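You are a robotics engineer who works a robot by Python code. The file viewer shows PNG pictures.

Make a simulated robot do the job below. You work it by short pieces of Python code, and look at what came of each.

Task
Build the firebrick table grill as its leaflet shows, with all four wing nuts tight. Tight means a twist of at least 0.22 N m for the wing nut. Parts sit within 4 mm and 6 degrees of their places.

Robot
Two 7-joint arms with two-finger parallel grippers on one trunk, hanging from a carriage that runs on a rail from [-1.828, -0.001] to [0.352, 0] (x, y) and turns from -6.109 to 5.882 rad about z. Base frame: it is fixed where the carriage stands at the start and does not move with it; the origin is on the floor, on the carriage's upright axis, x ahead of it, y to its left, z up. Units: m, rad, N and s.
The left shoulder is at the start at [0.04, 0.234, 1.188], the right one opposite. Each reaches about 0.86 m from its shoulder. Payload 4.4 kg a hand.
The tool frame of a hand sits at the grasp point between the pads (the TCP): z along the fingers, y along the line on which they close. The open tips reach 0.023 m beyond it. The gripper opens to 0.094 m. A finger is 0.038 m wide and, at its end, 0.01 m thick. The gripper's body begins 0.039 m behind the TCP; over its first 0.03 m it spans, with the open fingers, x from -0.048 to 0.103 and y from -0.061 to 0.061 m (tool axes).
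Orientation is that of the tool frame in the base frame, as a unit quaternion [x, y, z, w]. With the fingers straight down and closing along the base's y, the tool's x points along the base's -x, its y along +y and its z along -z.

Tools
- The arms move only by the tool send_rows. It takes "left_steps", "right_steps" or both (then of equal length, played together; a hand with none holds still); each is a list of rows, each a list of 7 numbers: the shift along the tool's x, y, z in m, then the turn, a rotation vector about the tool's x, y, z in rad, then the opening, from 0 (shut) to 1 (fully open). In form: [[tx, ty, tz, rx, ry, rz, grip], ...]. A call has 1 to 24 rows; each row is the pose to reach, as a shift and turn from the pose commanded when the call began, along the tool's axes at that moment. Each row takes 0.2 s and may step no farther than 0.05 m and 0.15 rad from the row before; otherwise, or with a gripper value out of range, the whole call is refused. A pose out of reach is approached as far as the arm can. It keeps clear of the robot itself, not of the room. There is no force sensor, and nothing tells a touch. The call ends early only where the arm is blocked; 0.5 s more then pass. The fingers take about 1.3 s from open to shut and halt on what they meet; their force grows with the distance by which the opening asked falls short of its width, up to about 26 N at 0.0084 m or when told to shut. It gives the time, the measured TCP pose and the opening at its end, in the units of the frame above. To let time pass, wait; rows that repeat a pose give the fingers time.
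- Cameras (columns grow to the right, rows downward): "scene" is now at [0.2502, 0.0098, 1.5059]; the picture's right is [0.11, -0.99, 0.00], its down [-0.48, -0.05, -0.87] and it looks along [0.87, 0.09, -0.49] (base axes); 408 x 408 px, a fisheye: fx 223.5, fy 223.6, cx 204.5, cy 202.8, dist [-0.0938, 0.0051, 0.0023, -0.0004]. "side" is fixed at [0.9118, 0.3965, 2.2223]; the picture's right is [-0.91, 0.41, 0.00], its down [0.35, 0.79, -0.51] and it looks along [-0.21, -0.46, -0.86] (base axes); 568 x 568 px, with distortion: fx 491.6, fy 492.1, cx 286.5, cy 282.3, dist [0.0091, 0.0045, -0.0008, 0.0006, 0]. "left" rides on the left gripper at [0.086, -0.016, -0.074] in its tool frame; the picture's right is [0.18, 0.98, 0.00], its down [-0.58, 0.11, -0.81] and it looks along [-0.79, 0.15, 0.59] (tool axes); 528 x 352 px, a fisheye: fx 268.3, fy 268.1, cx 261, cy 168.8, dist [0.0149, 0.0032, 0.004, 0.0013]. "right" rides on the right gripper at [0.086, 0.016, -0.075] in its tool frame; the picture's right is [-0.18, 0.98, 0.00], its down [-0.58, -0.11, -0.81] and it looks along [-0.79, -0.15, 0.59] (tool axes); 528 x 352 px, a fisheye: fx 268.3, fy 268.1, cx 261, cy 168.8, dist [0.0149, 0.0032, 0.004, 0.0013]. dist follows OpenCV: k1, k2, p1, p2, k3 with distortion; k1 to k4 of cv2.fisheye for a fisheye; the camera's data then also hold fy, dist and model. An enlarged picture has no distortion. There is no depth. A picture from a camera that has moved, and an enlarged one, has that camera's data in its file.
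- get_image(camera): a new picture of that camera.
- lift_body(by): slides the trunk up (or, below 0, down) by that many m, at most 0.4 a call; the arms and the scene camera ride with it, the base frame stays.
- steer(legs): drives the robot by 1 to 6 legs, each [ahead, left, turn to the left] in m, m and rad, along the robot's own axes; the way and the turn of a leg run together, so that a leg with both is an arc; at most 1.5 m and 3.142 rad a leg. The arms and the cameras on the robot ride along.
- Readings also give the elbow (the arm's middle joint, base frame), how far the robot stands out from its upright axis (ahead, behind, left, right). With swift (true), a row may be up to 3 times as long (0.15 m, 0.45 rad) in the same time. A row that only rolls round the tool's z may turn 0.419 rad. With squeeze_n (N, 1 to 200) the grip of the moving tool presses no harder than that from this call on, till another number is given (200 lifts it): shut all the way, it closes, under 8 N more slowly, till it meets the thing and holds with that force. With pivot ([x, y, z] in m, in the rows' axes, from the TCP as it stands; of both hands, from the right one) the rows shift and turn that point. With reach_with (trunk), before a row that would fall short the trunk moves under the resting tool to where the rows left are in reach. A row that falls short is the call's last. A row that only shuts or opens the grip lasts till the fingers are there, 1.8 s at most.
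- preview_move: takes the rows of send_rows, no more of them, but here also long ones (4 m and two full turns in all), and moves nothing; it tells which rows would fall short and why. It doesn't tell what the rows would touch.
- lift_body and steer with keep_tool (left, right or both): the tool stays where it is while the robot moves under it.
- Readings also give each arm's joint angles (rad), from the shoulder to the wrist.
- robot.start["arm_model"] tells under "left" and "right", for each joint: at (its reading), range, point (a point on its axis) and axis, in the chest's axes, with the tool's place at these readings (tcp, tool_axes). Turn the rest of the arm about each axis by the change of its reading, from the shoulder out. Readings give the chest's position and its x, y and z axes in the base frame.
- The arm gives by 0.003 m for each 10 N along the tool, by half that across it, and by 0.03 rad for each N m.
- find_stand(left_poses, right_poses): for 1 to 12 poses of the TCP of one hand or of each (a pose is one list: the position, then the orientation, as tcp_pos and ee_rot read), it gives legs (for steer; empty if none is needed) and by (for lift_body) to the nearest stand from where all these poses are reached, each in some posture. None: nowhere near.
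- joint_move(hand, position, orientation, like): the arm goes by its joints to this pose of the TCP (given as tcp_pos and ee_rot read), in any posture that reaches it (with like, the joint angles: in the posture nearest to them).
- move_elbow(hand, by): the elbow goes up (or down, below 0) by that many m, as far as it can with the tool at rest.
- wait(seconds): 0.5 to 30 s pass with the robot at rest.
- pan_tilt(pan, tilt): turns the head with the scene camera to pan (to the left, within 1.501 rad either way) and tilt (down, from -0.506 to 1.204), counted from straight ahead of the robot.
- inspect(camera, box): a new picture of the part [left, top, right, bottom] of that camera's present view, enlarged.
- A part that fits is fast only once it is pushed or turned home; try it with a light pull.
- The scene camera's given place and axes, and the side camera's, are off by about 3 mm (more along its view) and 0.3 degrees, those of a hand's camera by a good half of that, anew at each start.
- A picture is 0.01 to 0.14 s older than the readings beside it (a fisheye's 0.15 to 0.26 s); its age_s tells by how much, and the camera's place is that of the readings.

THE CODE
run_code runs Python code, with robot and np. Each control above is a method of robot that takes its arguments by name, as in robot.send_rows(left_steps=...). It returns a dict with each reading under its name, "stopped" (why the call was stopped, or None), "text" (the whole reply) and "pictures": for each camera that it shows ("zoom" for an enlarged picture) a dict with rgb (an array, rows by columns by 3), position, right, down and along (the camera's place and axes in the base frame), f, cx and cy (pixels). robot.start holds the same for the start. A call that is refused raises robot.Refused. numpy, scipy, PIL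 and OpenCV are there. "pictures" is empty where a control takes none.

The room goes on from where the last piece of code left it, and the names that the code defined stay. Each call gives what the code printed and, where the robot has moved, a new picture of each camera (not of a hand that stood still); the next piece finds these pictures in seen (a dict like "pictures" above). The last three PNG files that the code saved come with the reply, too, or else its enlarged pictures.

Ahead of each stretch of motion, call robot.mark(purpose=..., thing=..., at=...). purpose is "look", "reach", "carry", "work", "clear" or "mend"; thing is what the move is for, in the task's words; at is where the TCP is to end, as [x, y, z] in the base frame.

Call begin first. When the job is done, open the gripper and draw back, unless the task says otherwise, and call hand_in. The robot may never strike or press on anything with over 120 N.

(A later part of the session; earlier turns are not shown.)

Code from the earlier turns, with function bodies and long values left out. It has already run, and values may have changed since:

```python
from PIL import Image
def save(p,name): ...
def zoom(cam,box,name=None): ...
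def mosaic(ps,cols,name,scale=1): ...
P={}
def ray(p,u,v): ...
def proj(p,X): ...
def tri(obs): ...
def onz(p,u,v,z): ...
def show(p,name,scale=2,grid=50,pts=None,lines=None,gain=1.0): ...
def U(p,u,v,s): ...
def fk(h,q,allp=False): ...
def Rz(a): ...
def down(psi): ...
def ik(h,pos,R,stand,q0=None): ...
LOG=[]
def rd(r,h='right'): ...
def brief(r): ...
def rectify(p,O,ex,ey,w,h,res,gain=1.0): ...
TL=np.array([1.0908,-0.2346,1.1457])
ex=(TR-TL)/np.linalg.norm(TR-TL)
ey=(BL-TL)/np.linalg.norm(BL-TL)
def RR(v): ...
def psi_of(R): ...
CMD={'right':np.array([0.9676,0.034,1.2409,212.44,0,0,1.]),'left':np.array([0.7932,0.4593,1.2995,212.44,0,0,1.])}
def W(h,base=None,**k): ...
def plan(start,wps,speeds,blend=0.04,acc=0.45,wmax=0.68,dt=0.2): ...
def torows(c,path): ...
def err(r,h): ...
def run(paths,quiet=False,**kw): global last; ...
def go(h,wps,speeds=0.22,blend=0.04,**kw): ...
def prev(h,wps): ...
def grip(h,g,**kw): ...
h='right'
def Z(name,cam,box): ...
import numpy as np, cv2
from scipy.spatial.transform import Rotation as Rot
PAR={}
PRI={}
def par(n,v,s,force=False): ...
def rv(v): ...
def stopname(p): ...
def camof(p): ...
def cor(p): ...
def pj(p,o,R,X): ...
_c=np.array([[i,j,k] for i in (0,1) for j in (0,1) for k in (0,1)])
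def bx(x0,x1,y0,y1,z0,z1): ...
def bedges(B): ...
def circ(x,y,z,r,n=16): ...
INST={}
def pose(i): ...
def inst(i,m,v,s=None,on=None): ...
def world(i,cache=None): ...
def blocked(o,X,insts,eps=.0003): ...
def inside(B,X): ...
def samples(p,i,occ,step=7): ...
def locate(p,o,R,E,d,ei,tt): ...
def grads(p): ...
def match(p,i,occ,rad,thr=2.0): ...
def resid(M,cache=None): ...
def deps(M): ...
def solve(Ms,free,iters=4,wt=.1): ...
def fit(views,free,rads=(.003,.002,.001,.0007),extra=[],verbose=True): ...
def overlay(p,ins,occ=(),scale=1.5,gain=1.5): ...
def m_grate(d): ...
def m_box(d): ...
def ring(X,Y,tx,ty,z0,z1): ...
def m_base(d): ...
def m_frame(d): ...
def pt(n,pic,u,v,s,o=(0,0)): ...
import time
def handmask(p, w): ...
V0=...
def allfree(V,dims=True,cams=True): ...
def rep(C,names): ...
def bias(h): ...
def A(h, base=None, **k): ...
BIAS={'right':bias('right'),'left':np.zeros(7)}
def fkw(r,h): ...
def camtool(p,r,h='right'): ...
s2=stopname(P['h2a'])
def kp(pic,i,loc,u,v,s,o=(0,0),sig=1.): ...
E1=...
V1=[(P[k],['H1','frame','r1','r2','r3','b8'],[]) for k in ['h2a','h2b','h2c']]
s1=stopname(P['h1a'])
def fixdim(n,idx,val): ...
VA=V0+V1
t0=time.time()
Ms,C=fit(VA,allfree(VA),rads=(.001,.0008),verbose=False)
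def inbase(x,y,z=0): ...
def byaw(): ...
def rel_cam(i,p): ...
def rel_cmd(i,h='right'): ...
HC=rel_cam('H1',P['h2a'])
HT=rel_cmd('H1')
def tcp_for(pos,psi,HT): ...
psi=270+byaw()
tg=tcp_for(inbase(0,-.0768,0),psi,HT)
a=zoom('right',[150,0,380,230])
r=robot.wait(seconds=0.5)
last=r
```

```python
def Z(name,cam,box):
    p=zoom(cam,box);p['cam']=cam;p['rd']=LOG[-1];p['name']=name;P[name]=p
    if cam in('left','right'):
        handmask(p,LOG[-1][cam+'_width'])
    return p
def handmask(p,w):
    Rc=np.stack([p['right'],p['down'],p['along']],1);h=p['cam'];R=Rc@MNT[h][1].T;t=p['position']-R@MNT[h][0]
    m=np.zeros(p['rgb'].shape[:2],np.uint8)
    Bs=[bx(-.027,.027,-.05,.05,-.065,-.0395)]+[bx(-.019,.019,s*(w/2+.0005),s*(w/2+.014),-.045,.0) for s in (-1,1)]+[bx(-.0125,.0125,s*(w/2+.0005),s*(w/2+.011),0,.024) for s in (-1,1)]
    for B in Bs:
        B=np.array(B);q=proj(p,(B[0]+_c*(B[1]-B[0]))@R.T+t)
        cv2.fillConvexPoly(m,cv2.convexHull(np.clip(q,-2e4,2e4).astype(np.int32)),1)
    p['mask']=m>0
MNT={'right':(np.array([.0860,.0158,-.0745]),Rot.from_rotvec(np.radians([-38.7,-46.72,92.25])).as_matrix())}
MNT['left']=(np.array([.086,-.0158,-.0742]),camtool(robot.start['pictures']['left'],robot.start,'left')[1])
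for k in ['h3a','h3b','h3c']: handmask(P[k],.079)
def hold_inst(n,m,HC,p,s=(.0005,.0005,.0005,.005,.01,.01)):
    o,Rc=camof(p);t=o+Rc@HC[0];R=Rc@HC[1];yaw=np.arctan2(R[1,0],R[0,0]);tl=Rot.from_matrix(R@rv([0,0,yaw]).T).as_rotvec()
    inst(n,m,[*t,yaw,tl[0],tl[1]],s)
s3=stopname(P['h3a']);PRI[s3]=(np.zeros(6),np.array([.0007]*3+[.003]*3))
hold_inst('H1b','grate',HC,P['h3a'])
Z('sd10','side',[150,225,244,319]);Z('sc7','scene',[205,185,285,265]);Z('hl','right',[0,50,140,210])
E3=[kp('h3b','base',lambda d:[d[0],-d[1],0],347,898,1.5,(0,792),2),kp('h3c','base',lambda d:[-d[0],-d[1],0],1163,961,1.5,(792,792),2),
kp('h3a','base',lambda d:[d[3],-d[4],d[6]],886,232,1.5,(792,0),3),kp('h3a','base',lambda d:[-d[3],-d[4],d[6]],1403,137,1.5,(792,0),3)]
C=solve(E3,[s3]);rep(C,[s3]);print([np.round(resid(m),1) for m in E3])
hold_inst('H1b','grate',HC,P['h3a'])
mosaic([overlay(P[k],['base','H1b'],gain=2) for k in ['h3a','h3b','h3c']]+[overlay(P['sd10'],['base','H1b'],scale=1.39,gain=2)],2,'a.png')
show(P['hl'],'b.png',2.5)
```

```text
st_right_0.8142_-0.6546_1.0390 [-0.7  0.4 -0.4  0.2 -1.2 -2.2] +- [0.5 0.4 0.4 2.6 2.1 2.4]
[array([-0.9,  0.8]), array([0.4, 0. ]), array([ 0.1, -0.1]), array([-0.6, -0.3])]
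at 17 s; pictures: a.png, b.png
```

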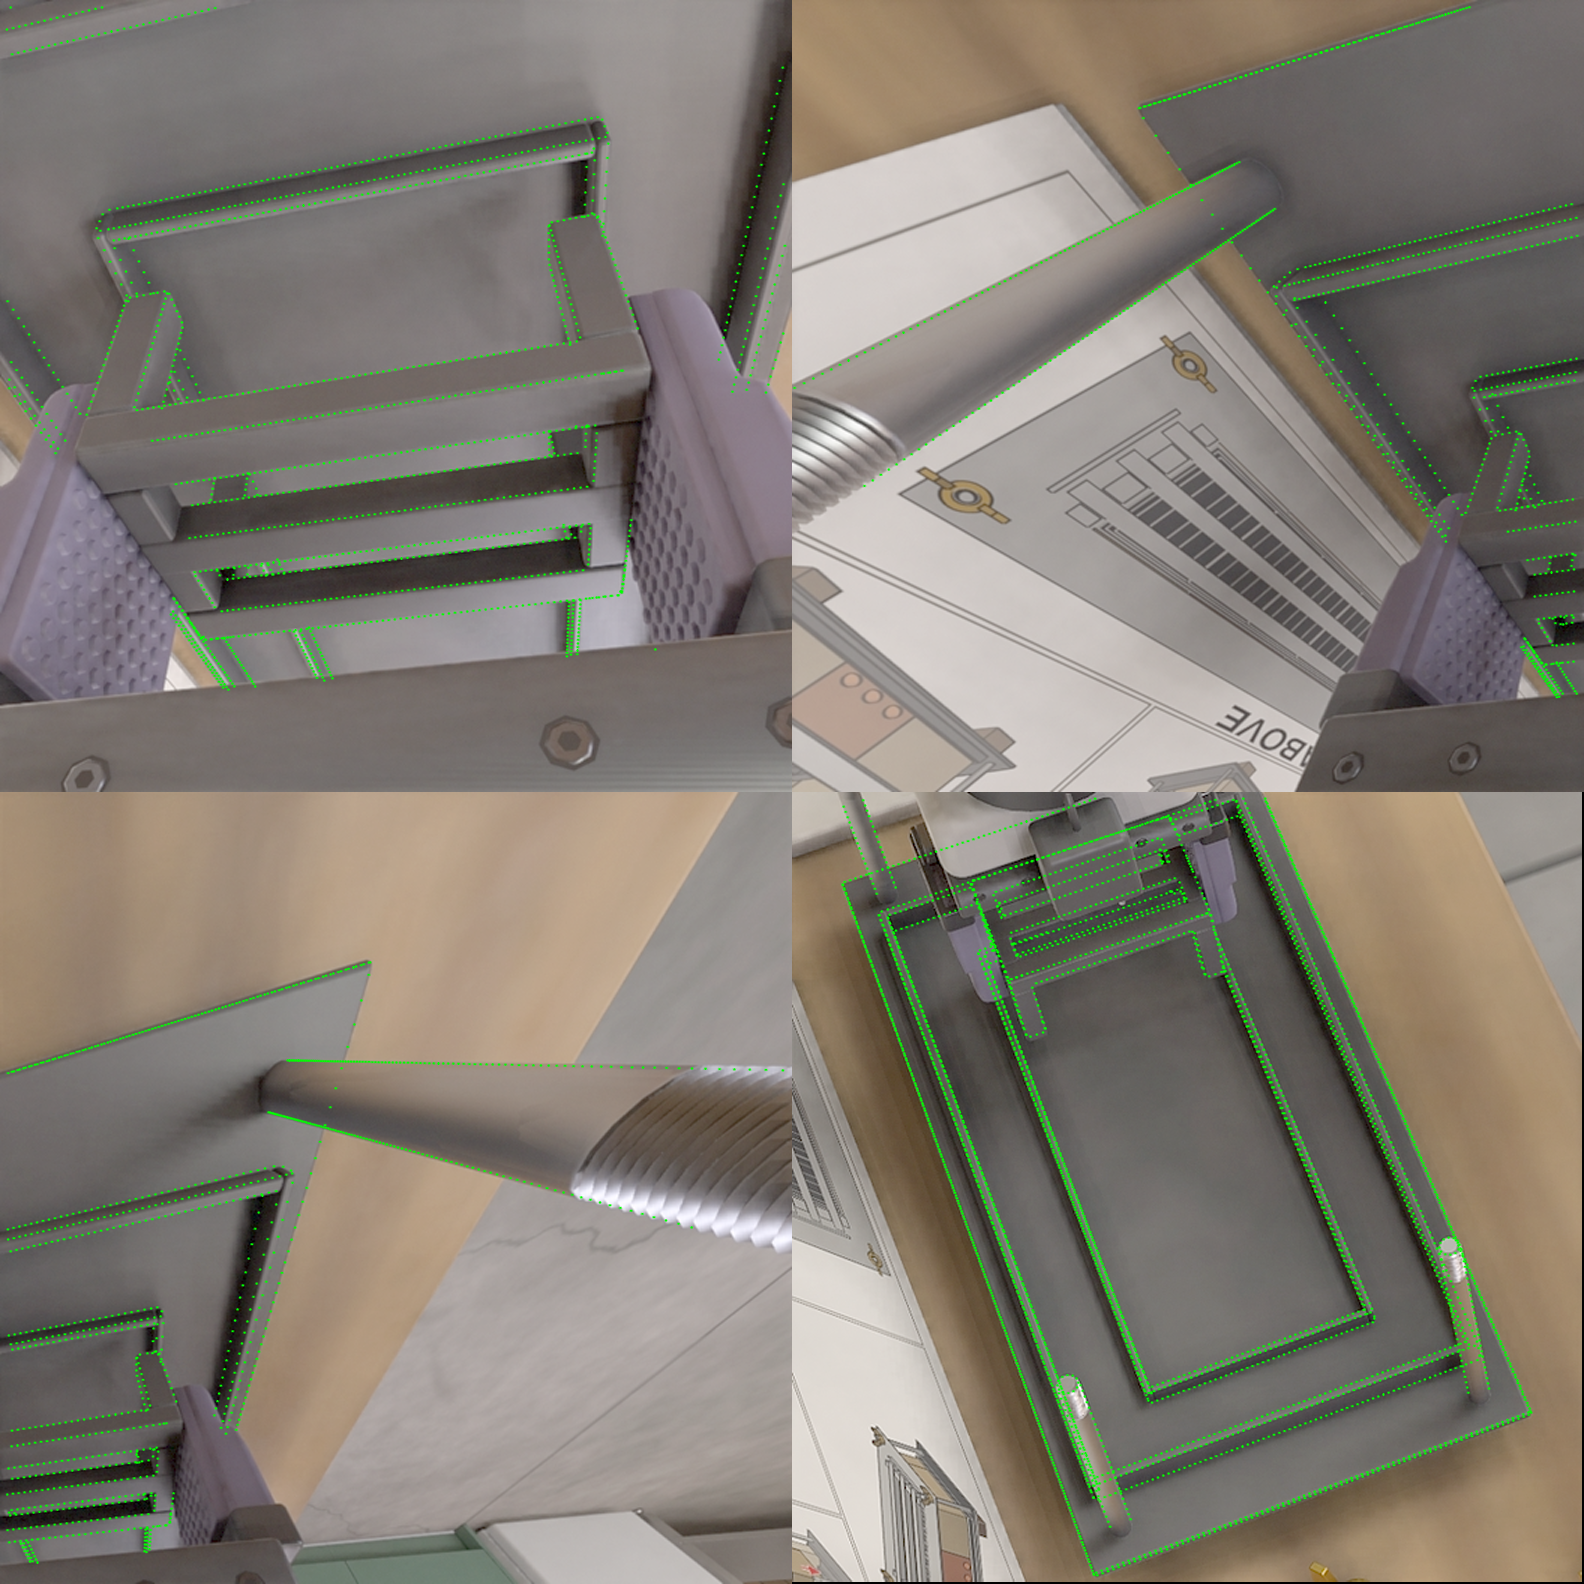

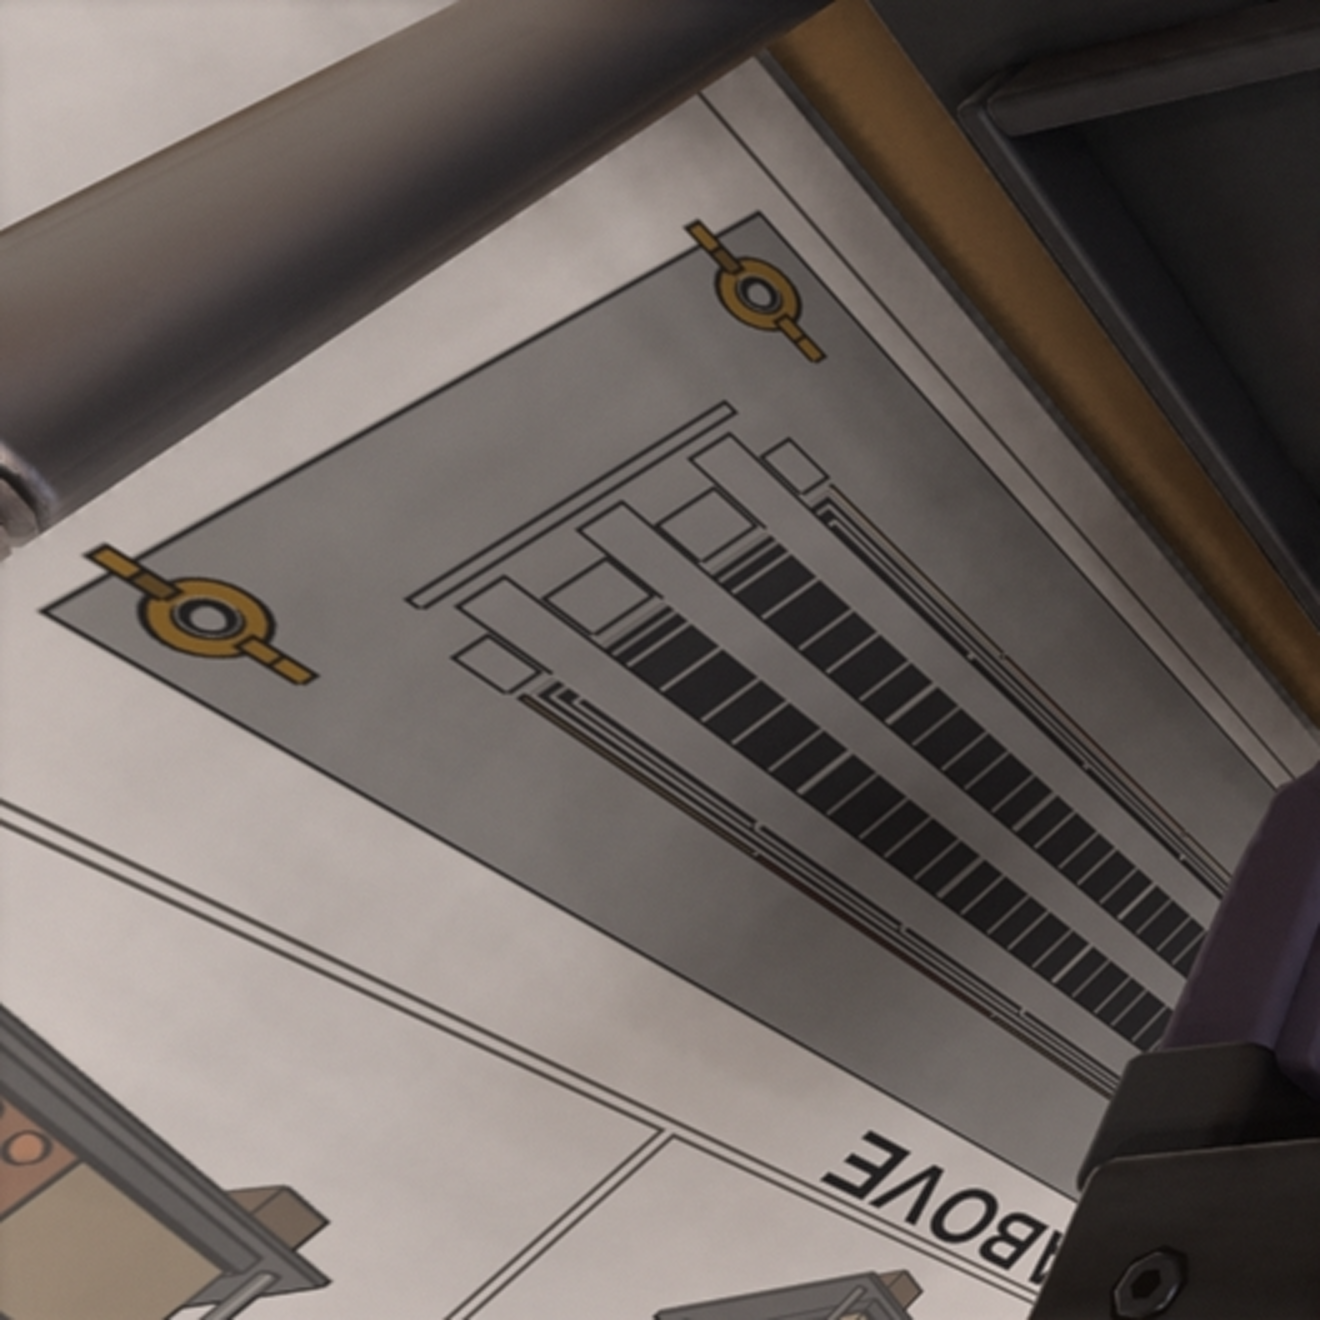

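```python
PRI['d_base'][1][5]=.001
V2=[(P[k],['base','H1b'],[]) for k in ['h3a','h3b','h3c','sd10','sc7']]
VA=V0+V1+V2
Ms,C=fit(VA,allfree(VA),rads=(.001,.0007),verbose=False)
rep(C,['ztab','cam_side','cam_scene','cam_right',s2,s3,'d_grate','d_brick','d_base']+['p_'+i for i in ['H1b','g3','base']])
def relb(i):
    t,R=pose('base');a,b=pose(i);return R.T@(a-t),np.degrees(Rot.from_matrix(R.T@b).as_rotvec())
print(relb('H1b'))
Image.fromarray(rectify(cor(P['hl']),TL+ex*.23+ey*.21+[.003,-.003,-.001],ex,ey,.16,.09,.00011,1.6)).save('a.png')
```

```text
ztab [880.] +- [0.6]
cam_side [-1.2 -1.9 -1.9  0.1 -1.5  0.8] +- [1.5 1.2 1.8 0.8 0.9 1.1]
cam_scene [-1.3  0.6  2.1  1.3  0.9  1.4] +- [0.9 1.  1.  1.2 1.3 1.2]
cam_right [0.3 0.5 0.  0.3 1.5 1.7] +- [0.6 0.7 0.7 1.8 1.8 1.8]
st_right_0.8083_-0.2226_0.9961 [ 0.2  0.  -0.1 -1.3  2.1  3.8] +- [0.5 0.5 0.5 2.1 1.9 1.8]
st_right_0.8142_-0.6546_1.0390 [-0.2 -0.2  0.2  0.6 -1.7 -2.3] +- [0.6 0.5 0.5 1.9 1.9 1.9]
d_grate [78.3 49.1 37.9  8.4  7.3  6.1  7.5  6.5] +- [0.1 0.1 0.1 0.1 0.1 0.1 0.1 0.2]
d_brick [87.6 24.8 86.4] +- [0.2 0.1 0.3]
d_base [ 83.  165.1   2.   43.7 106.5   2.2   7.5  73.8 136.8   2.7  10.6  68.1 151.3   3.9 106.6] +- [0.1 0.2 0.  0.1 0.2 0.1 0.2 0.1 0.2 0.1 0.2 0.1 0.2 0.  0.4]
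p_H1b [ 832.6 -565.6  923.1  -11.6    5.2   -7.7] +- [0.5 0.4 0.5 2.9 3.5 3.4]
p_g3 [822.7 -55.5   0.    1.5   0.    0. ] +- [0.6 0.5 0.  2.4 0.  0. ]
p_base [ 835.  -489.8   24.8  -15.8    0.     0. ] +- [0.4 0.4 0.4 1.2 0.  0. ]
(array([-0.0012, -0.0758,  0.0183]), array([ 0.3025, -0.4398,  0.2415]))
at 17 s; pictures: a.png
```

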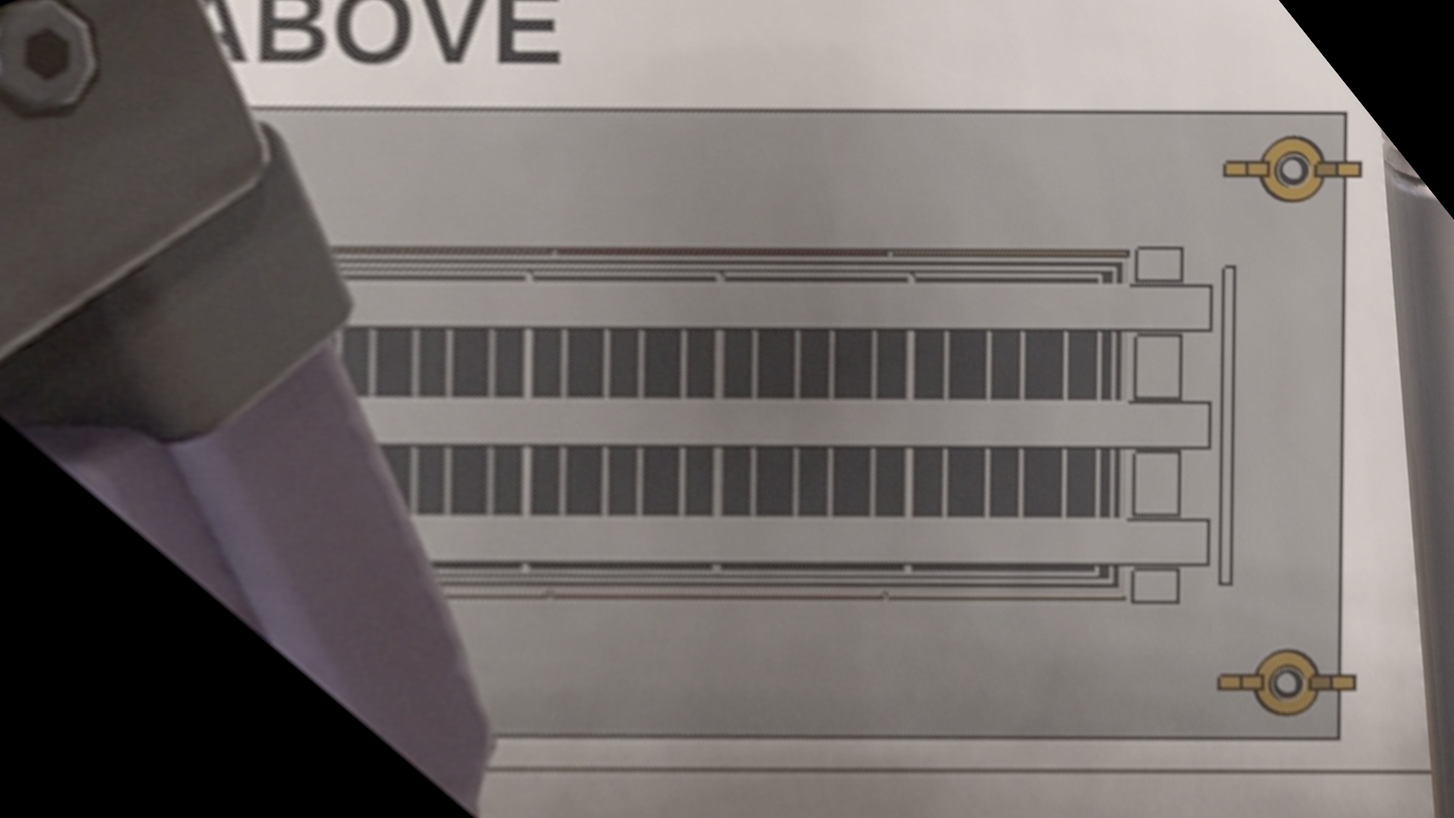

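```python
def settle():
    global last
    r=robot.wait(seconds=0.5);LOG.append(r);last=r;return r
def corr(i,loc,dyaw=0,h='right'):
    # CMD waypoint that brings instance i to loc in the base's frame
    t,R=pose(i);dy=(byaw()+dyaw-np.degrees(PAR['p_'+i][3])+90)%180-90
    v=CMD[h].copy();v[3]+=dy;v[:3]=inbase(*loc)+Rz(np.radians(dy))@(CMD[h][:3]-t);return v
def mk(p,t,v): robot.mark(purpose=p,thing=t,at=[round(float(a),4) for a in v[:3]])
v=corr('H1b',(0,-.0762,-.0003));print(v-CMD[h])
mk('carry','grate',v)
go(h,[W(h,v,dz=.008),v],[.06,.04])
mk('clear','grate',W(h,z=1.05));grip(h,1.0)
def pick_grate(i):
    t,_=pose(i);v=A(h,p=[t[0],t[1],.922],psi=270);mk('reach','grate',v)
    go(h,[A(h,z=1.06),W(h,v,z=1.06),v],[.2,.24,.16],blend=[.05,.07])
    grip(h,0.0)
pick_grate('g3')
Z('h4a','right',[150,0,380,230]);Z('h4b','right',[20,0,220,160]);Z('sd11','side',[150,225,244,319]);Z('sc8','scene',[205,185,285,265])
inst('G1','grate',[*inbase(0,-.0762,0),PAR['p_base'][3],0,0],[.002,.002,.0003,.02,.002,.002])
inst('H2','grate',[CMD[h][0]+.0005,PAR['p_g3'][1],0,0,0,0],[.002,.001,.0003,.02,.005,.005],on='ztab')
V3=[(P[k],['H2','frame'],[]) for k in ['h4a','h4b']]+[(P[k],['base','G1'],[]) for k in ['sd11','sc8']]
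Ms,C=fit(V3,['p_H2','p_G1',stopname(P['h4a']),stopname(P['sc8'])],rads=(.002,.001,.0006));rep(C,['p_H2',stopname(P['h4a'])]);print(relb('G1'))
mosaic([overlay(P['h4a'],['H2','frame']),overlay(P['sd11'],['base','G1'],scale=1.39,gain=2)],2,'a.png')
```

```text
[ 0.0012 -0.0004 -0.0186 -0.2415  0.      0.      0.    ]
t=17.8 n=3 right cmd [  0.834   -0.5686   0.9455 269.181    0.1621  -0.       0.    ] err mm [-0.6 -0.7  2.6] deg [-0.24 -0.08  0.17] w 0.0791 q [1.403, 2.105, -1.943, 1.614, 1.644, -1.052, -1.52] el [0.5458, -0.5511, 1.2697] chest 1.2517
t=18.5 n=1 right cmd [  0.834   -0.5686   0.9455 269.181    0.1621  -0.       1.    ] err mm [-0.3 -2.7 -0.6] deg [-0.24 -0.08  0.17] w 0.0937 q [1.405, 2.101, -1.948, 1.611, 1.644, -1.047, -1.52] el [0.5485, -0.5501, 1.2687] chest 1.2515
t=22.7 n=19 right cmd [  0.8227  -0.0555   0.922  270.3      0.1621  -0.       1.    ] err mm [-2.2  0.8  0.7] deg [ 0.08 -0.24  0.02] w 0.0937 q [1.059, 1.162, -1.517, 2.201, 1.154, -1.358, 0.07] el [0.8163, -0.3712, 1.165] chest 1.2494
t=24.1 n=1 right cmd [  0.8227  -0.0555   0.922  270.3      0.1621  -0.       0.    ] err mm [-2.  -0.3  0.1] deg [ 0.08 -0.24  0.02] w 0.0788 q [1.061, 1.162, -1.517, 2.201, 1.155, -1.358, 0.07] el [0.8146, -0.3717, 1.1645] chest 1.2494
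h4a:H2 353/524 0.3; h4a:frame 15/26 0.1; h4b:H2 52/121 0.5; h4b:frame 250/263 0.7; sd11:base 998/1617 0.5; sd11:G1 71/271 0.6; sc8:base 438/863 0.3; sc8:G1 6/167 1.1;
p_H2 [823.5 -56.    0.    1.6  -1.6   0.1] +- [0.4 0.5 0.2 5.5 3.4 4.5]
st_right_0.8036_-0.1416_0.9957 [-0.8  0.2  0.1 -0.  -0.1  0.2] +- [0.2 0.3 0.3 0.9 0.9 0.9]
(array([ 0.    , -0.0768,  0.    ]), array([-0.0003, -0.0048, -0.9353]))
at 24 s; pictures: scene, right, side, a.png
```

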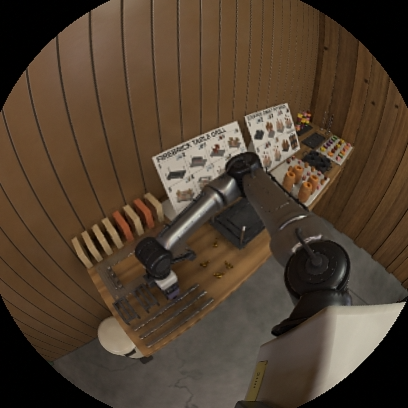

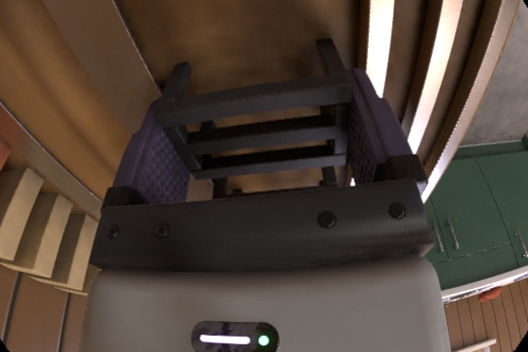

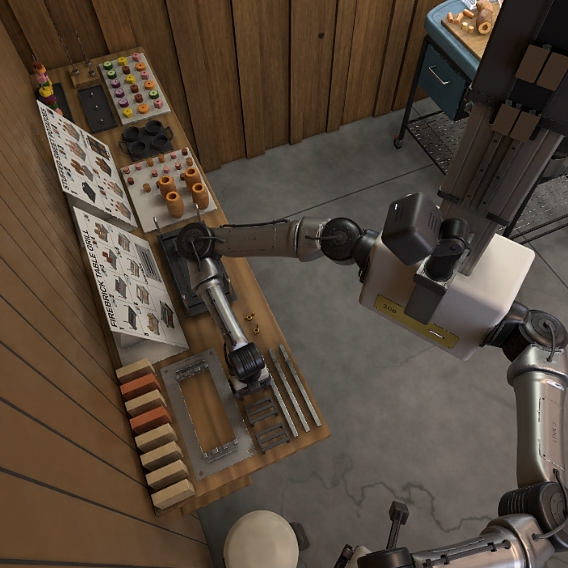

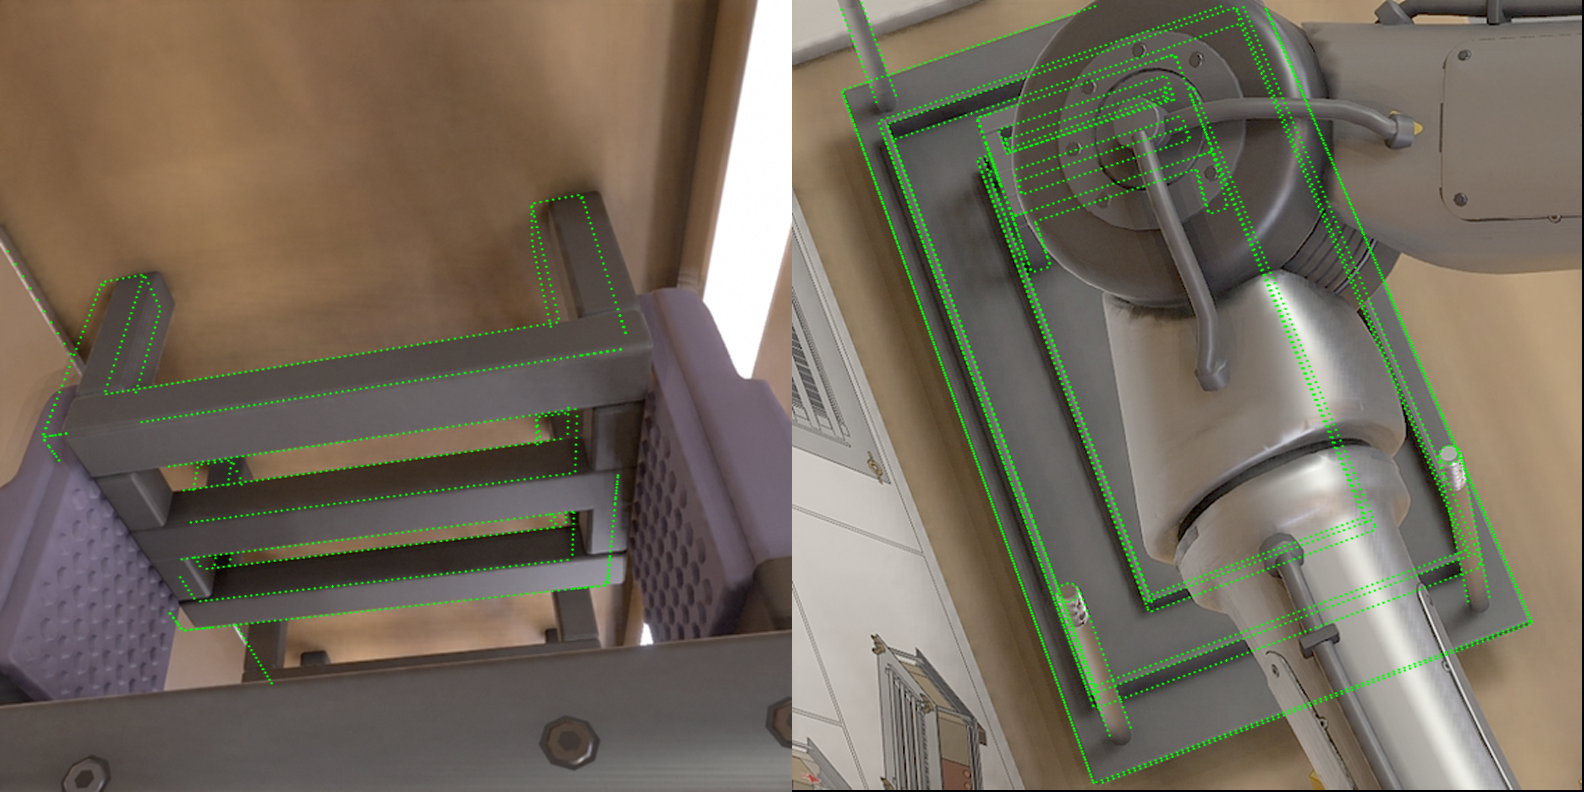

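```python
print(fkw(last,h)[0],CMD[h][:3],rd(last)[0])
def toolof(p):
    o,Rc=camof(p);h=p['cam'];R=Rc@MNT[h][1].T;return o-R@MNT[h][0],R
def rel_tool(i,p):
    t0,R0=toolof(p);t,R=pose(i);return R0.T@(t-t0),R0.T@R
print('H1',rel_tool('H1',P['h2a']),rel_tool('H1b',P['h3a']))
def tool_inst(n,m,loc,Rl,p,s):
    t0,R0=toolof(p);t=t0+R0@np.array(loc);R=R0@Rl;yaw=np.arctan2(R[1,0],R[0,0]);tl=Rot.from_matrix(R@rv([0,0,yaw]).T).as_rotvec()
    inst(n,m,[*t,yaw,tl[0],tl[1]],s)
T1=rel_tool('H1b',P['h3a'])
s4=stopname(P['h4a']);PAR[s4][:]=0;PRI[s4]=(np.zeros(6),np.array([.0015]*3+[.003]*3))
tool_inst('H2','grate',[0,T1[0][1],T1[0][2]],T1[1],P['h4a'],[.001,.002,.002,.01,.01,.01])
V3=[(P[k],['H2','frame','r1'],[]) for k in ['h4a','h4b']]
Ms,C=fit(V3,['p_H2',s4],rads=(.002,.001,.0006));rep(C,['p_H2',s4]);print(rel_tool('H2',P['h4a']),toolof(P['h4a'])[0])
mosaic([overlay(P[k],['H2','frame','r1']) for k in ['h4a','h4b']],2,'a.png')
```

```text
[ 0.8205 -0.0546  0.9219] [ 0.8227 -0.0555  0.922 ] [ 0.8207 -0.0558  0.9221]
H1 (array([-0.0023, -0.0012,  0.0421]), array([[ 0.0032, -1.    , -0.0014],
       [-1.    , -0.0032,  0.0067],
       [-0.0067,  0.0014, -1.    ]])) (array([-0.0023, -0.0013,  0.0421]), array([[ 0.0014, -1.    ,  0.0008],
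       [-1.    , -0.0014,  0.0037],
       [-0.0037, -0.0008, -1.    ]]))
h4a:H2 464/524 0.4; h4a:r1 72/90 0.4; h4b:H2 88/118 0.4; h4b:frame 218/219 0.5;
p_H2 [821.1 -55.6 880.1   3.9  -1.7   2.5] +- [0.2 1.2 0.3 4.4 3.7 4.6]
st_right_0.8036_-0.1416_0.9957 [-1.4  0.4  0.6 -1.3  2.3  0.6] +- [0.4 0.7 1.  1.8 1.5 1.8]
(array([ 0.0016, -0.001 ,  0.0419]), array([[-0.0005, -1.    , -0.0077],
       [-1.    ,  0.0005, -0.0003],
       [ 0.0003,  0.0077, -1.    ]])) [ 0.8202 -0.0542  0.9221]
at 24 s; pictures: a.png
```

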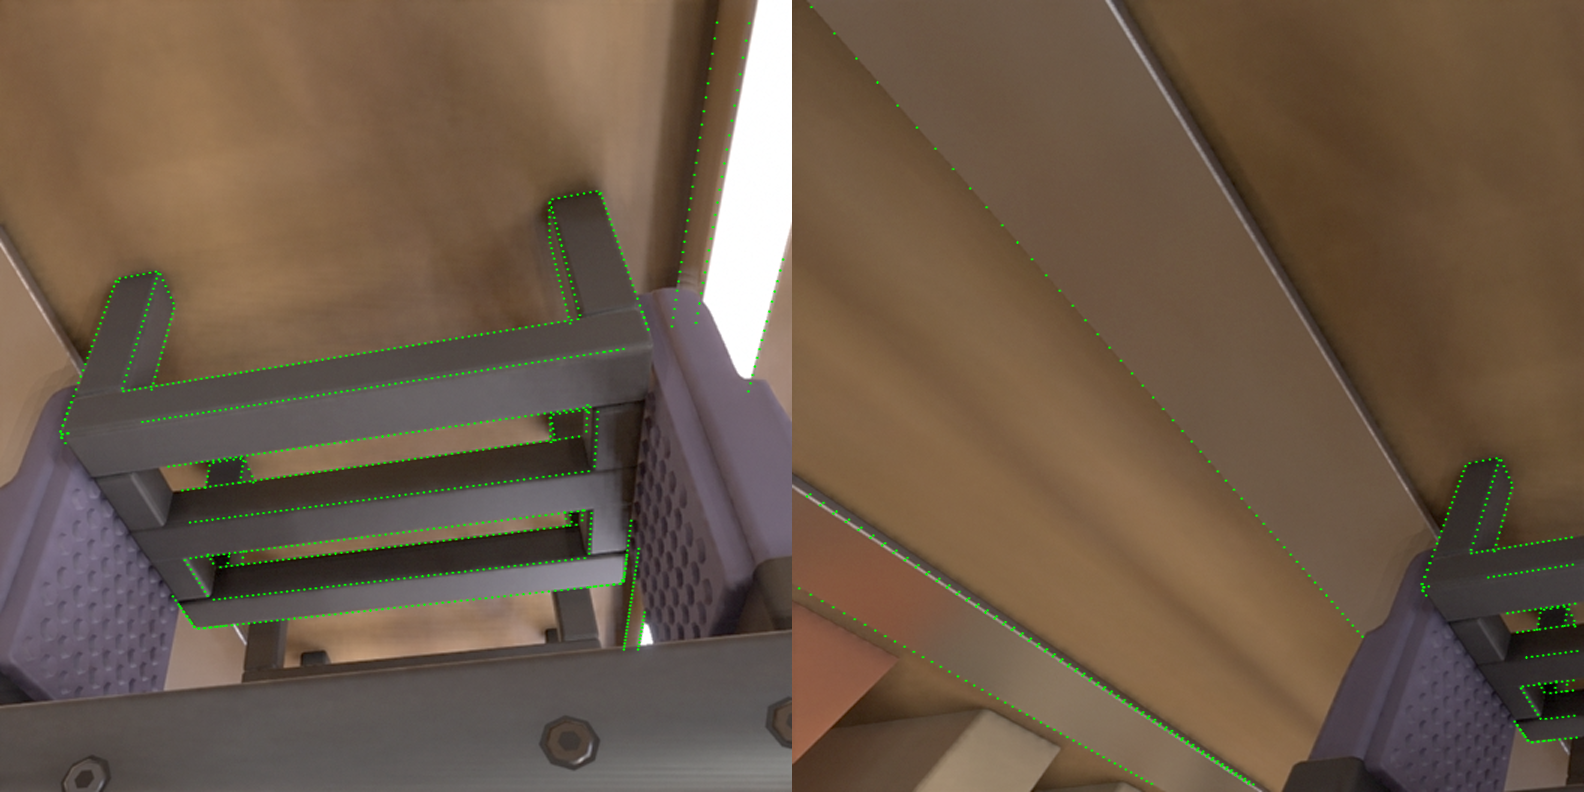

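```python
def carry_grate(n,T,yb):
    psi=270+byaw();tg=inbase(0,yb+.0025,0)-down(psi)@T[0];mk('carry','grate',tg)
    go(h,[A(h,z=1.05),A(h,p=[tg[0],tg[1],1.05],psi=psi),A(h,p=tg+[0,0,.012],psi=psi)],[.2,.24,.13],blend=[.07,.05])
    settle()
def look_grate(n,T,placed):
    ks=[n+'a',n+'b',n+'c']
    for k,b in zip(ks,[[150,0,380,230],[0,0,220,200],[310,0,528,200]]): Z(k,'right',b)
    Z(n+'s','side',[150,225,244,319])
    s=stopname(P[ks[0]]);PRI[s]=(np.zeros(6),np.array([.0012]*3+[.003]*3))
    tool_inst(n,'grate',T[0],T[1],P[ks[0]],[.002,.002,.002,.01,.01,.01])
    fit([(P[k],['base'],[n]+placed) for k in ks],[s],rads=(.002,.001),verbose=False)
    tool_inst(n,'grate',T[0],T[1],P[ks[0]],[.002,.002,.002,.01,.01,.01])
    V=[(P[k],['base',n]+placed,[]) for k in ks+[n+'s']]
    fit(V,[s,'p_'+n]+['p_'+g for g in placed],rads=(.0015,.001,.0006))
    for g in placed+[n]: print(g,np.round(relb(g)[0]*1e3,1),np.round(relb(g)[1],2))
    print('tool',toolof(P[ks[0]])[0],'fk',fkw(last,h)[0],'in hand',rel_tool(n,P[ks[0]])[0])
    mosaic([overlay(P[ks[0]],['base',n]+placed,gain=2),overlay(P[n+'s'],['base',n]+placed,scale=1.39,gain=2)],2,'a.png')
    return V
inst('G1','grate',[*inbase(0,-.0762,0),PAR['p_base'][3],0,0],[.002,.002,.0003,.02,.002,.002])
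T=rel_tool('H2',P['h4a']);carry_grate('G2',T,-.0254);V4=look_grate('G2',T,['G1'])
```

```text
t=27.9 n=17 right cmd [  0.8337  -0.5111   0.9587 269.3932   0.1621  -0.       0.    ] err mm [ 0.4 -0.9 -2.1] deg [-0.24  0.08 -0.04] w 0.0789 q [1.288, 2.094, -1.855, 1.794, 1.6, -1.025, -1.323] el [0.5553, -0.5481, 1.2854] chest 1.2507
G2a:base 218/313 0.6; G2a:G2 415/473 0.6; G2a:G1 398/454 0.4; G2b:base 278/378 0.6; G2b:G2 55/81 0.4; G2b:G1 257/308 0.7; G2c:base 196/269 0.4; G2c:G2 129/151 0.3; G2c:G1 175/211 0.9; G2s:base 1229/1589 0.6; G2s:G2 147/284 0.9; G2s:G1 31/207 1.1;
G1 [  0.5 -76.7   0.3] [-0.01 -0.05  0.27]
G2 [ -0.9 -23.1  10.5] [-0.23  0.23  0.41]
tool [ 0.833  -0.5113  0.9572] fk [ 0.833  -0.5105  0.957 ] in hand [ 0.0017 -0.0009  0.0418]
at 28 s; pictures: scene, right, side, a.png
```

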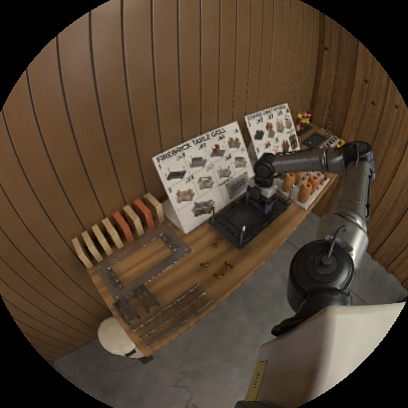

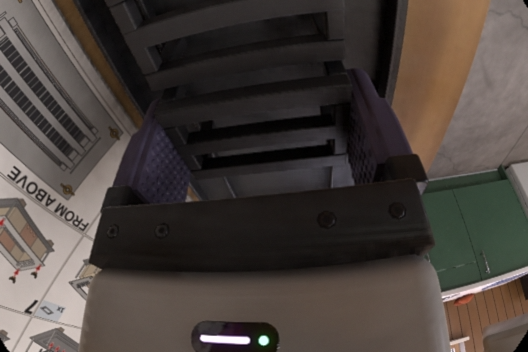

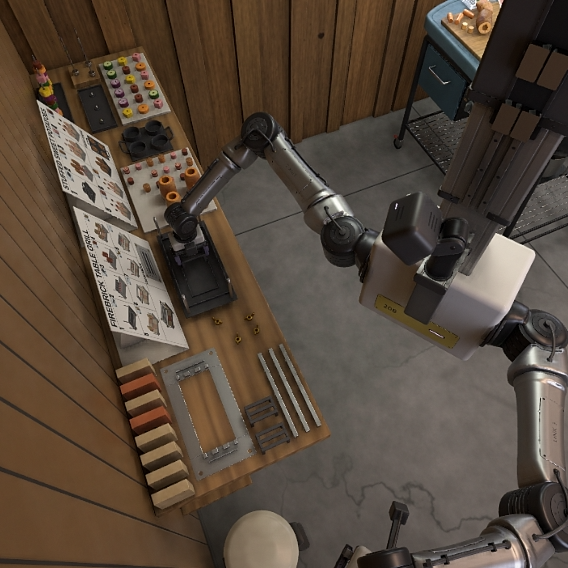

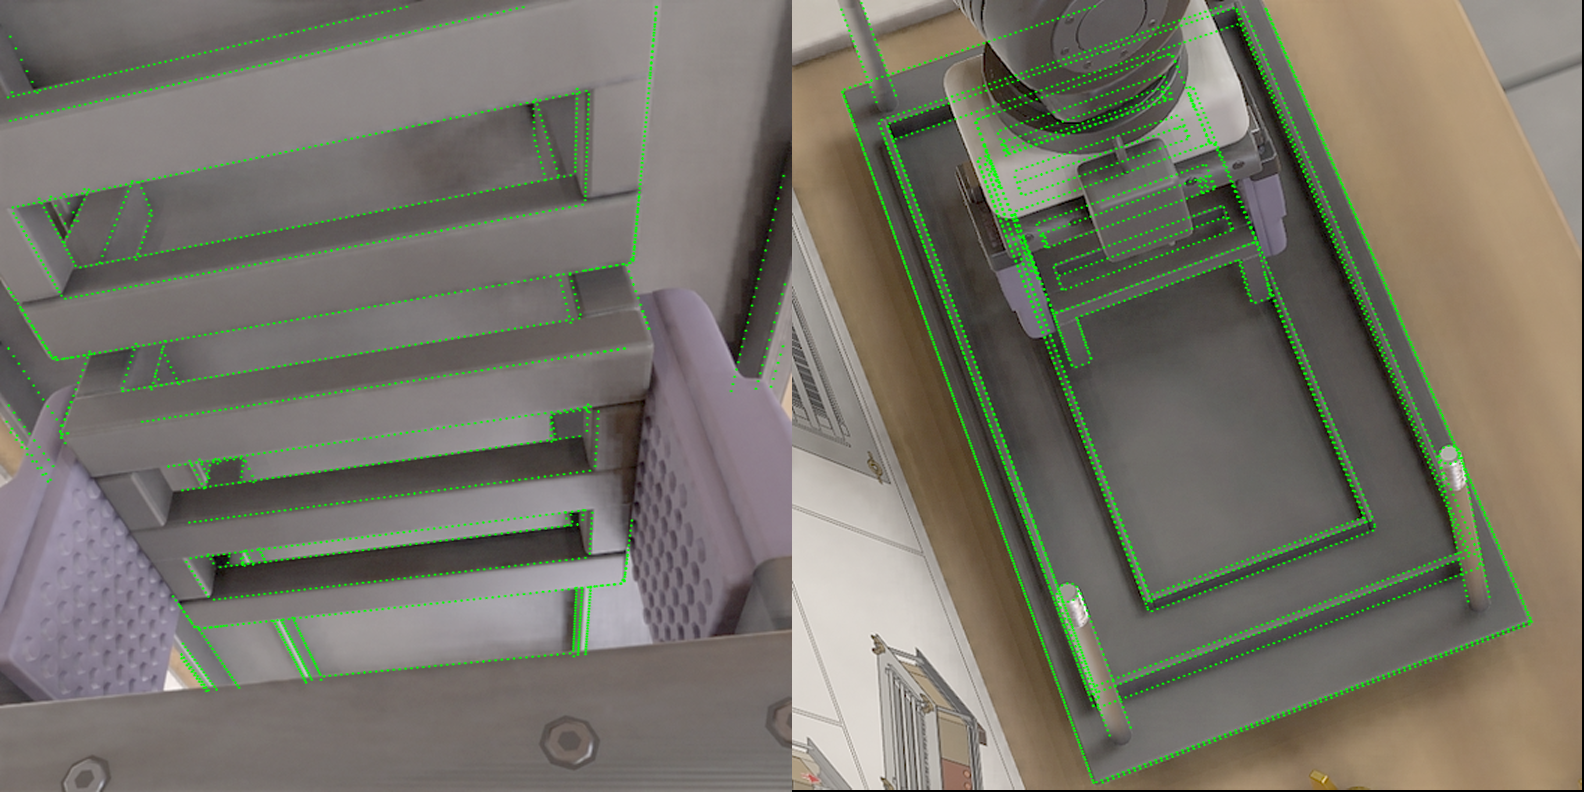

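```python
def set_grate(n,yb):
    v=corr(n,(0,yb,-.0003));mk('carry','grate',v);go(h,[v],.04);print('fk-cmd',(fkw(last,h)[0]-CMD[h][:3])*1e3)
    mk('clear','grate',W(h,z=1.05));grip(h,1.0)
    inst(n,'grate',[*inbase(0,yb,0),PAR['p_base'][3],0,0],[.002,.002,.0003,.02,.002,.002])
def inhand_grate(n):
    Z(n+'a','right',[150,0,380,230]);p=P[n+'a']
    ty=(toolof(p)[0]-pose(SRC)[0])[1]
    tool_inst(n,'grate',[ty,-.001,toolof(p)[0][2]-.880],T1[1],p,[.002,.001,.002,.01,.01,.01])
    fit([(p,[n],[])],['p_'+n],rads=(.002,.001,.0006));T=rel_tool(n,p);print('in hand',T[0]);return T
set_grate('G2',-.0256)
SRC='g2';pick_grate(SRC);T=inhand_grate('H3')
assert abs(T[0][0])<.005 and abs(last['right_width']-.079)<.001
carry_grate('G3',T,.0254);V5=look_grate('G3',T,['G1','G2'])
```

```text
t=29.2 n=2 right cmd [  0.8345  -0.5136   0.9479 268.9823   0.1621  -0.       0.    ] err mm [-2.2 -1.2  0.5] deg [-0.08 -0.08  0.05] w 0.0789 q [1.295, 2.087, -1.873, 1.782, 1.602, -1.012, -1.323] el [0.5565, -0.5465, 1.2793] chest 1.2466
fk-cmd [-1.0865  0.3825 -0.3656]
t=29.9 n=1 right cmd [  0.8345  -0.5136   0.9479 268.9823   0.1621  -0.       1.    ] err mm [-1.2 -1.3 -1. ] deg [ 0.08 -0.08  0.05] w 0.0939 q [1.297, 2.087, -1.876, 1.782, 1.6, -1.009, -1.323] el [0.556, -0.5464, 1.2787] chest 1.2465
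t=34.3 n=20 right cmd [  0.8227   0.0227   0.922  270.3      0.1621  -0.       1.    ] err mm [1.3 0.5 0.6] deg [ 0.08 -0.24  0.02] w 0.0939 q [1.084, 0.939, -1.482, 2.082, 1.166, -1.443, 0.147] el [0.8439, -0.296, 1.1387] chest 1.2487
t=35.9 n=1 right cmd [  0.8227   0.0227   0.922  270.3      0.1621  -0.       0.    ] err mm [ 0.6  0.5 -0.1] deg [ 0.   -0.16  0.02] w 0.0789 q [1.084, 0.942, -1.482, 2.084, 1.168, -1.442, 0.145] el [0.8434, -0.2988, 1.137] chest 1.2487
H3a:H3 476/525 0.3;
in hand [ 0.0017 -0.001   0.0419]
t=40.0 n=18 right cmd [  0.8345  -0.4601   0.9587 269.3932   0.1621  -0.       0.    ] err mm [-1.4 -1.5  0.1] deg [-0.08 -0.08  0.2 ] w 0.079 q [1.229, 2.066, -1.806, 1.927, 1.539, -1.011, -1.147] el [0.5698, -0.5464, 1.294] chest 1.2511
G3a:base 128/223 0.2; G3a:G3 422/475 0.6; G3a:G2 396/455 0.3; G3b:base 141/231 0.4; G3b:G3 46/83 0.4; G3b:G1 51/142 0.4; G3b:G2 249/289 0.4; G3c:base 52/57 1.0; G3c:G3 132/151 0.2; G3c:G1 40/106 0.3; G3c:G2 162/194 0.5; G3s:base 1152/1560 0.6; G3s:G3 150/289 0.8; G3s:G1 27/231 1.0; G3s:G2 30/216 1.0;
G1 [  0.7 -75.9   0.1] [ 0.01 -0.    0.74]
G2 [  0.4 -25.    0.2] [-0.02  0.03  0.07]
G3 [-2.5 26.7 12.4] [-0.14  0.04  0.43]
tool [ 0.832  -0.4613  0.9589] fk [ 0.8318 -0.4615  0.9597] in hand [ 0.0019 -0.001   0.0418]
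at 40 s; pictures: scene, right, side, a.png
```

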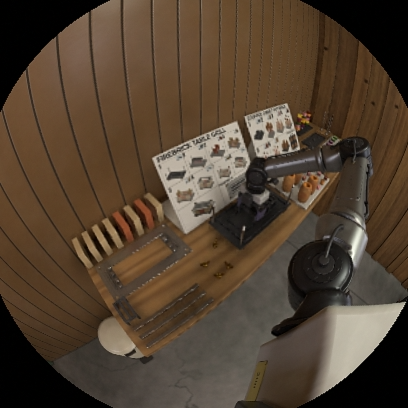

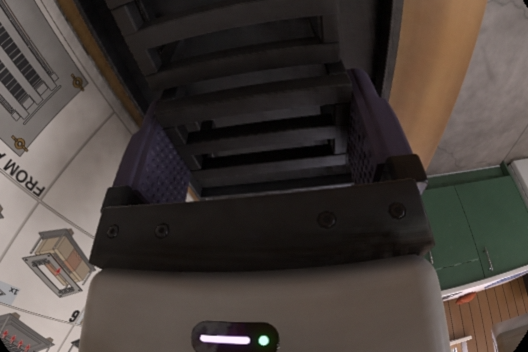

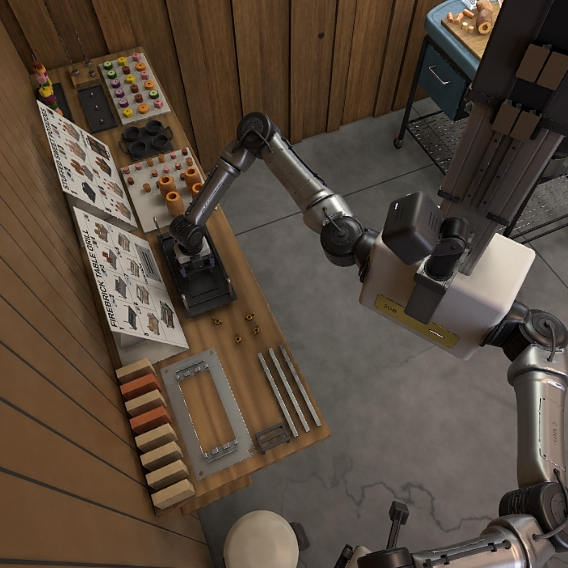

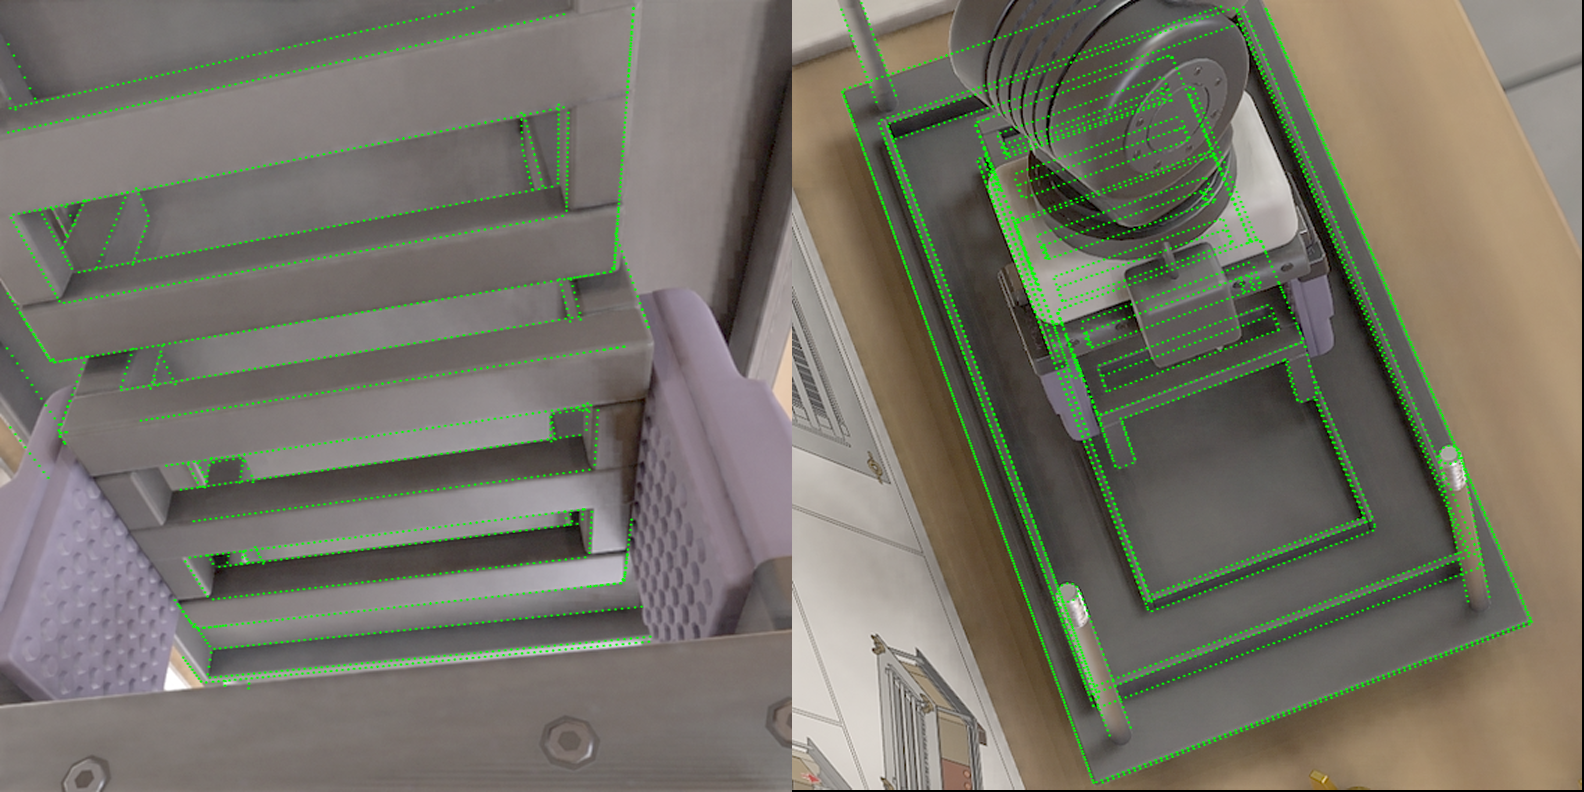

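```python
def set_grate(n,yb):
    v=corr(n,(0,yb,-.0003));mk('carry','grate',v);go(h,[W(h,v,dz=.008),v],.035,blend=.003);print('fk-cmd',(fkw(last,h)[0]-CMD[h][:3])*1e3)
    mk('clear','grate',W(h,z=1.05));grip(h,1.0)
    inst(n,'grate',[*inbase(0,yb,0),PAR['p_base'][3],0,0],[.002,.002,.0003,.02,.002,.002])
set_grate('G3',.0254)
SRC='g1';pick_grate(SRC);T=inhand_grate('H4')
assert abs(T[0][0])<.005 and abs(last['right_width']-.079)<.001
carry_grate('G4',T,.0762);V6=look_grate('G4',T,['G1','G2','G3'])
```

```text
t=41.3 n=3 right cmd [  0.837   -0.4615   0.9461 268.9606   0.1621  -0.       0.    ] err mm [ 0.1 -1.2  2. ] deg [-0.08 -0.08  0.07] w 0.079 q [1.227, 2.04, -1.833, 1.902, 1.538, -0.979, -1.138] el [0.5744, -0.5421, 1.2913] chest 1.2512
fk-cmd [-1.1716 -0.6841  1.9321]
t=42.0 n=1 right cmd [  0.837   -0.4615   0.9461 268.9606   0.1621  -0.       1.    ] err mm [-0.6 -0.6  0.3] deg [-0.08 -0.08  0.07] w 0.094 q [1.227, 2.039, -1.836, 1.901, 1.536, -0.977, -1.136] el [0.5763, -0.5419, 1.2899] chest 1.2511
t=46.5 n=20 right cmd [  0.8226   0.1007   0.922  270.3      0.1621  -0.       1.    ] err mm [-2.9 -1.1 -2.2] deg [ 0.08 -0.08  0.02] w 0.094 q [1.103, 0.733, -1.47, 1.934, 1.169, -1.491, 0.187] el [0.8516, -0.2225, 1.1196] chest 1.2514
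t=47.6 n=1 right cmd [  0.8226   0.1007   0.922  270.3      0.1621  -0.       0.    ] err mm [-2.7 -0.9 -2.2] deg [ 0.16 -0.16  0.02] w 0.0788 q [1.103, 0.733, -1.47, 1.934, 1.169, -1.489, 0.187] el [0.8516, -0.2225, 1.1196] chest 1.2514
H4a:H4 469/519 0.5;
in hand [ 0.     -0.0011  0.0403]
t=51.6 n=18 right cmd [  0.8352  -0.411    0.9571 269.3932   0.1621  -0.       0.    ] err mm [-1.3 -1.5 -0.6] deg [-0.   -0.16  0.12] w 0.0789 q [1.138, 2.005, -1.742, 2.026, 1.482, -0.983, -0.963] el [0.5942, -0.5412, 1.3013] chest 1.2515
G4a:base 61/99 0.4; G4a:G4 388/471 0.3; G4a:G3 63/461 0.2; G4b:base 1/5 0.3; G4b:G4 57/77 0.4; G4b:G2 93/150 0.4; G4b:G3 54/277 0.4; G4c:base 28/40 0.7; G4c:G4 134/149 0.2; G4c:G2 70/114 0.8; G4c:G3 30/198 0.4; G4s:base 1129/1574 0.7; G4s:G4 144/295 0.7; G4s:G1 35/234 0.6; G4s:G2 47/239 1.1; G4s:G3 31/218 1.1;
G1 [  0.9 -77.6   0. ] [0.   0.   0.27]
G2 [  0.6 -24.8   0.2] [ 0.   -0.01 -0.31]
G3 [ 0.1 25.7 -0.2] [ 0.   -0.   -0.11]
G4 [-1.1 78.6 12.2] [-0.26  0.13  0.37]
tool [ 0.8343 -0.411   0.9572] fk [ 0.8334 -0.4125  0.9566] in hand [ 0.0003 -0.001   0.0402]
at 52 s; pictures: scene, right, side, a.png
```

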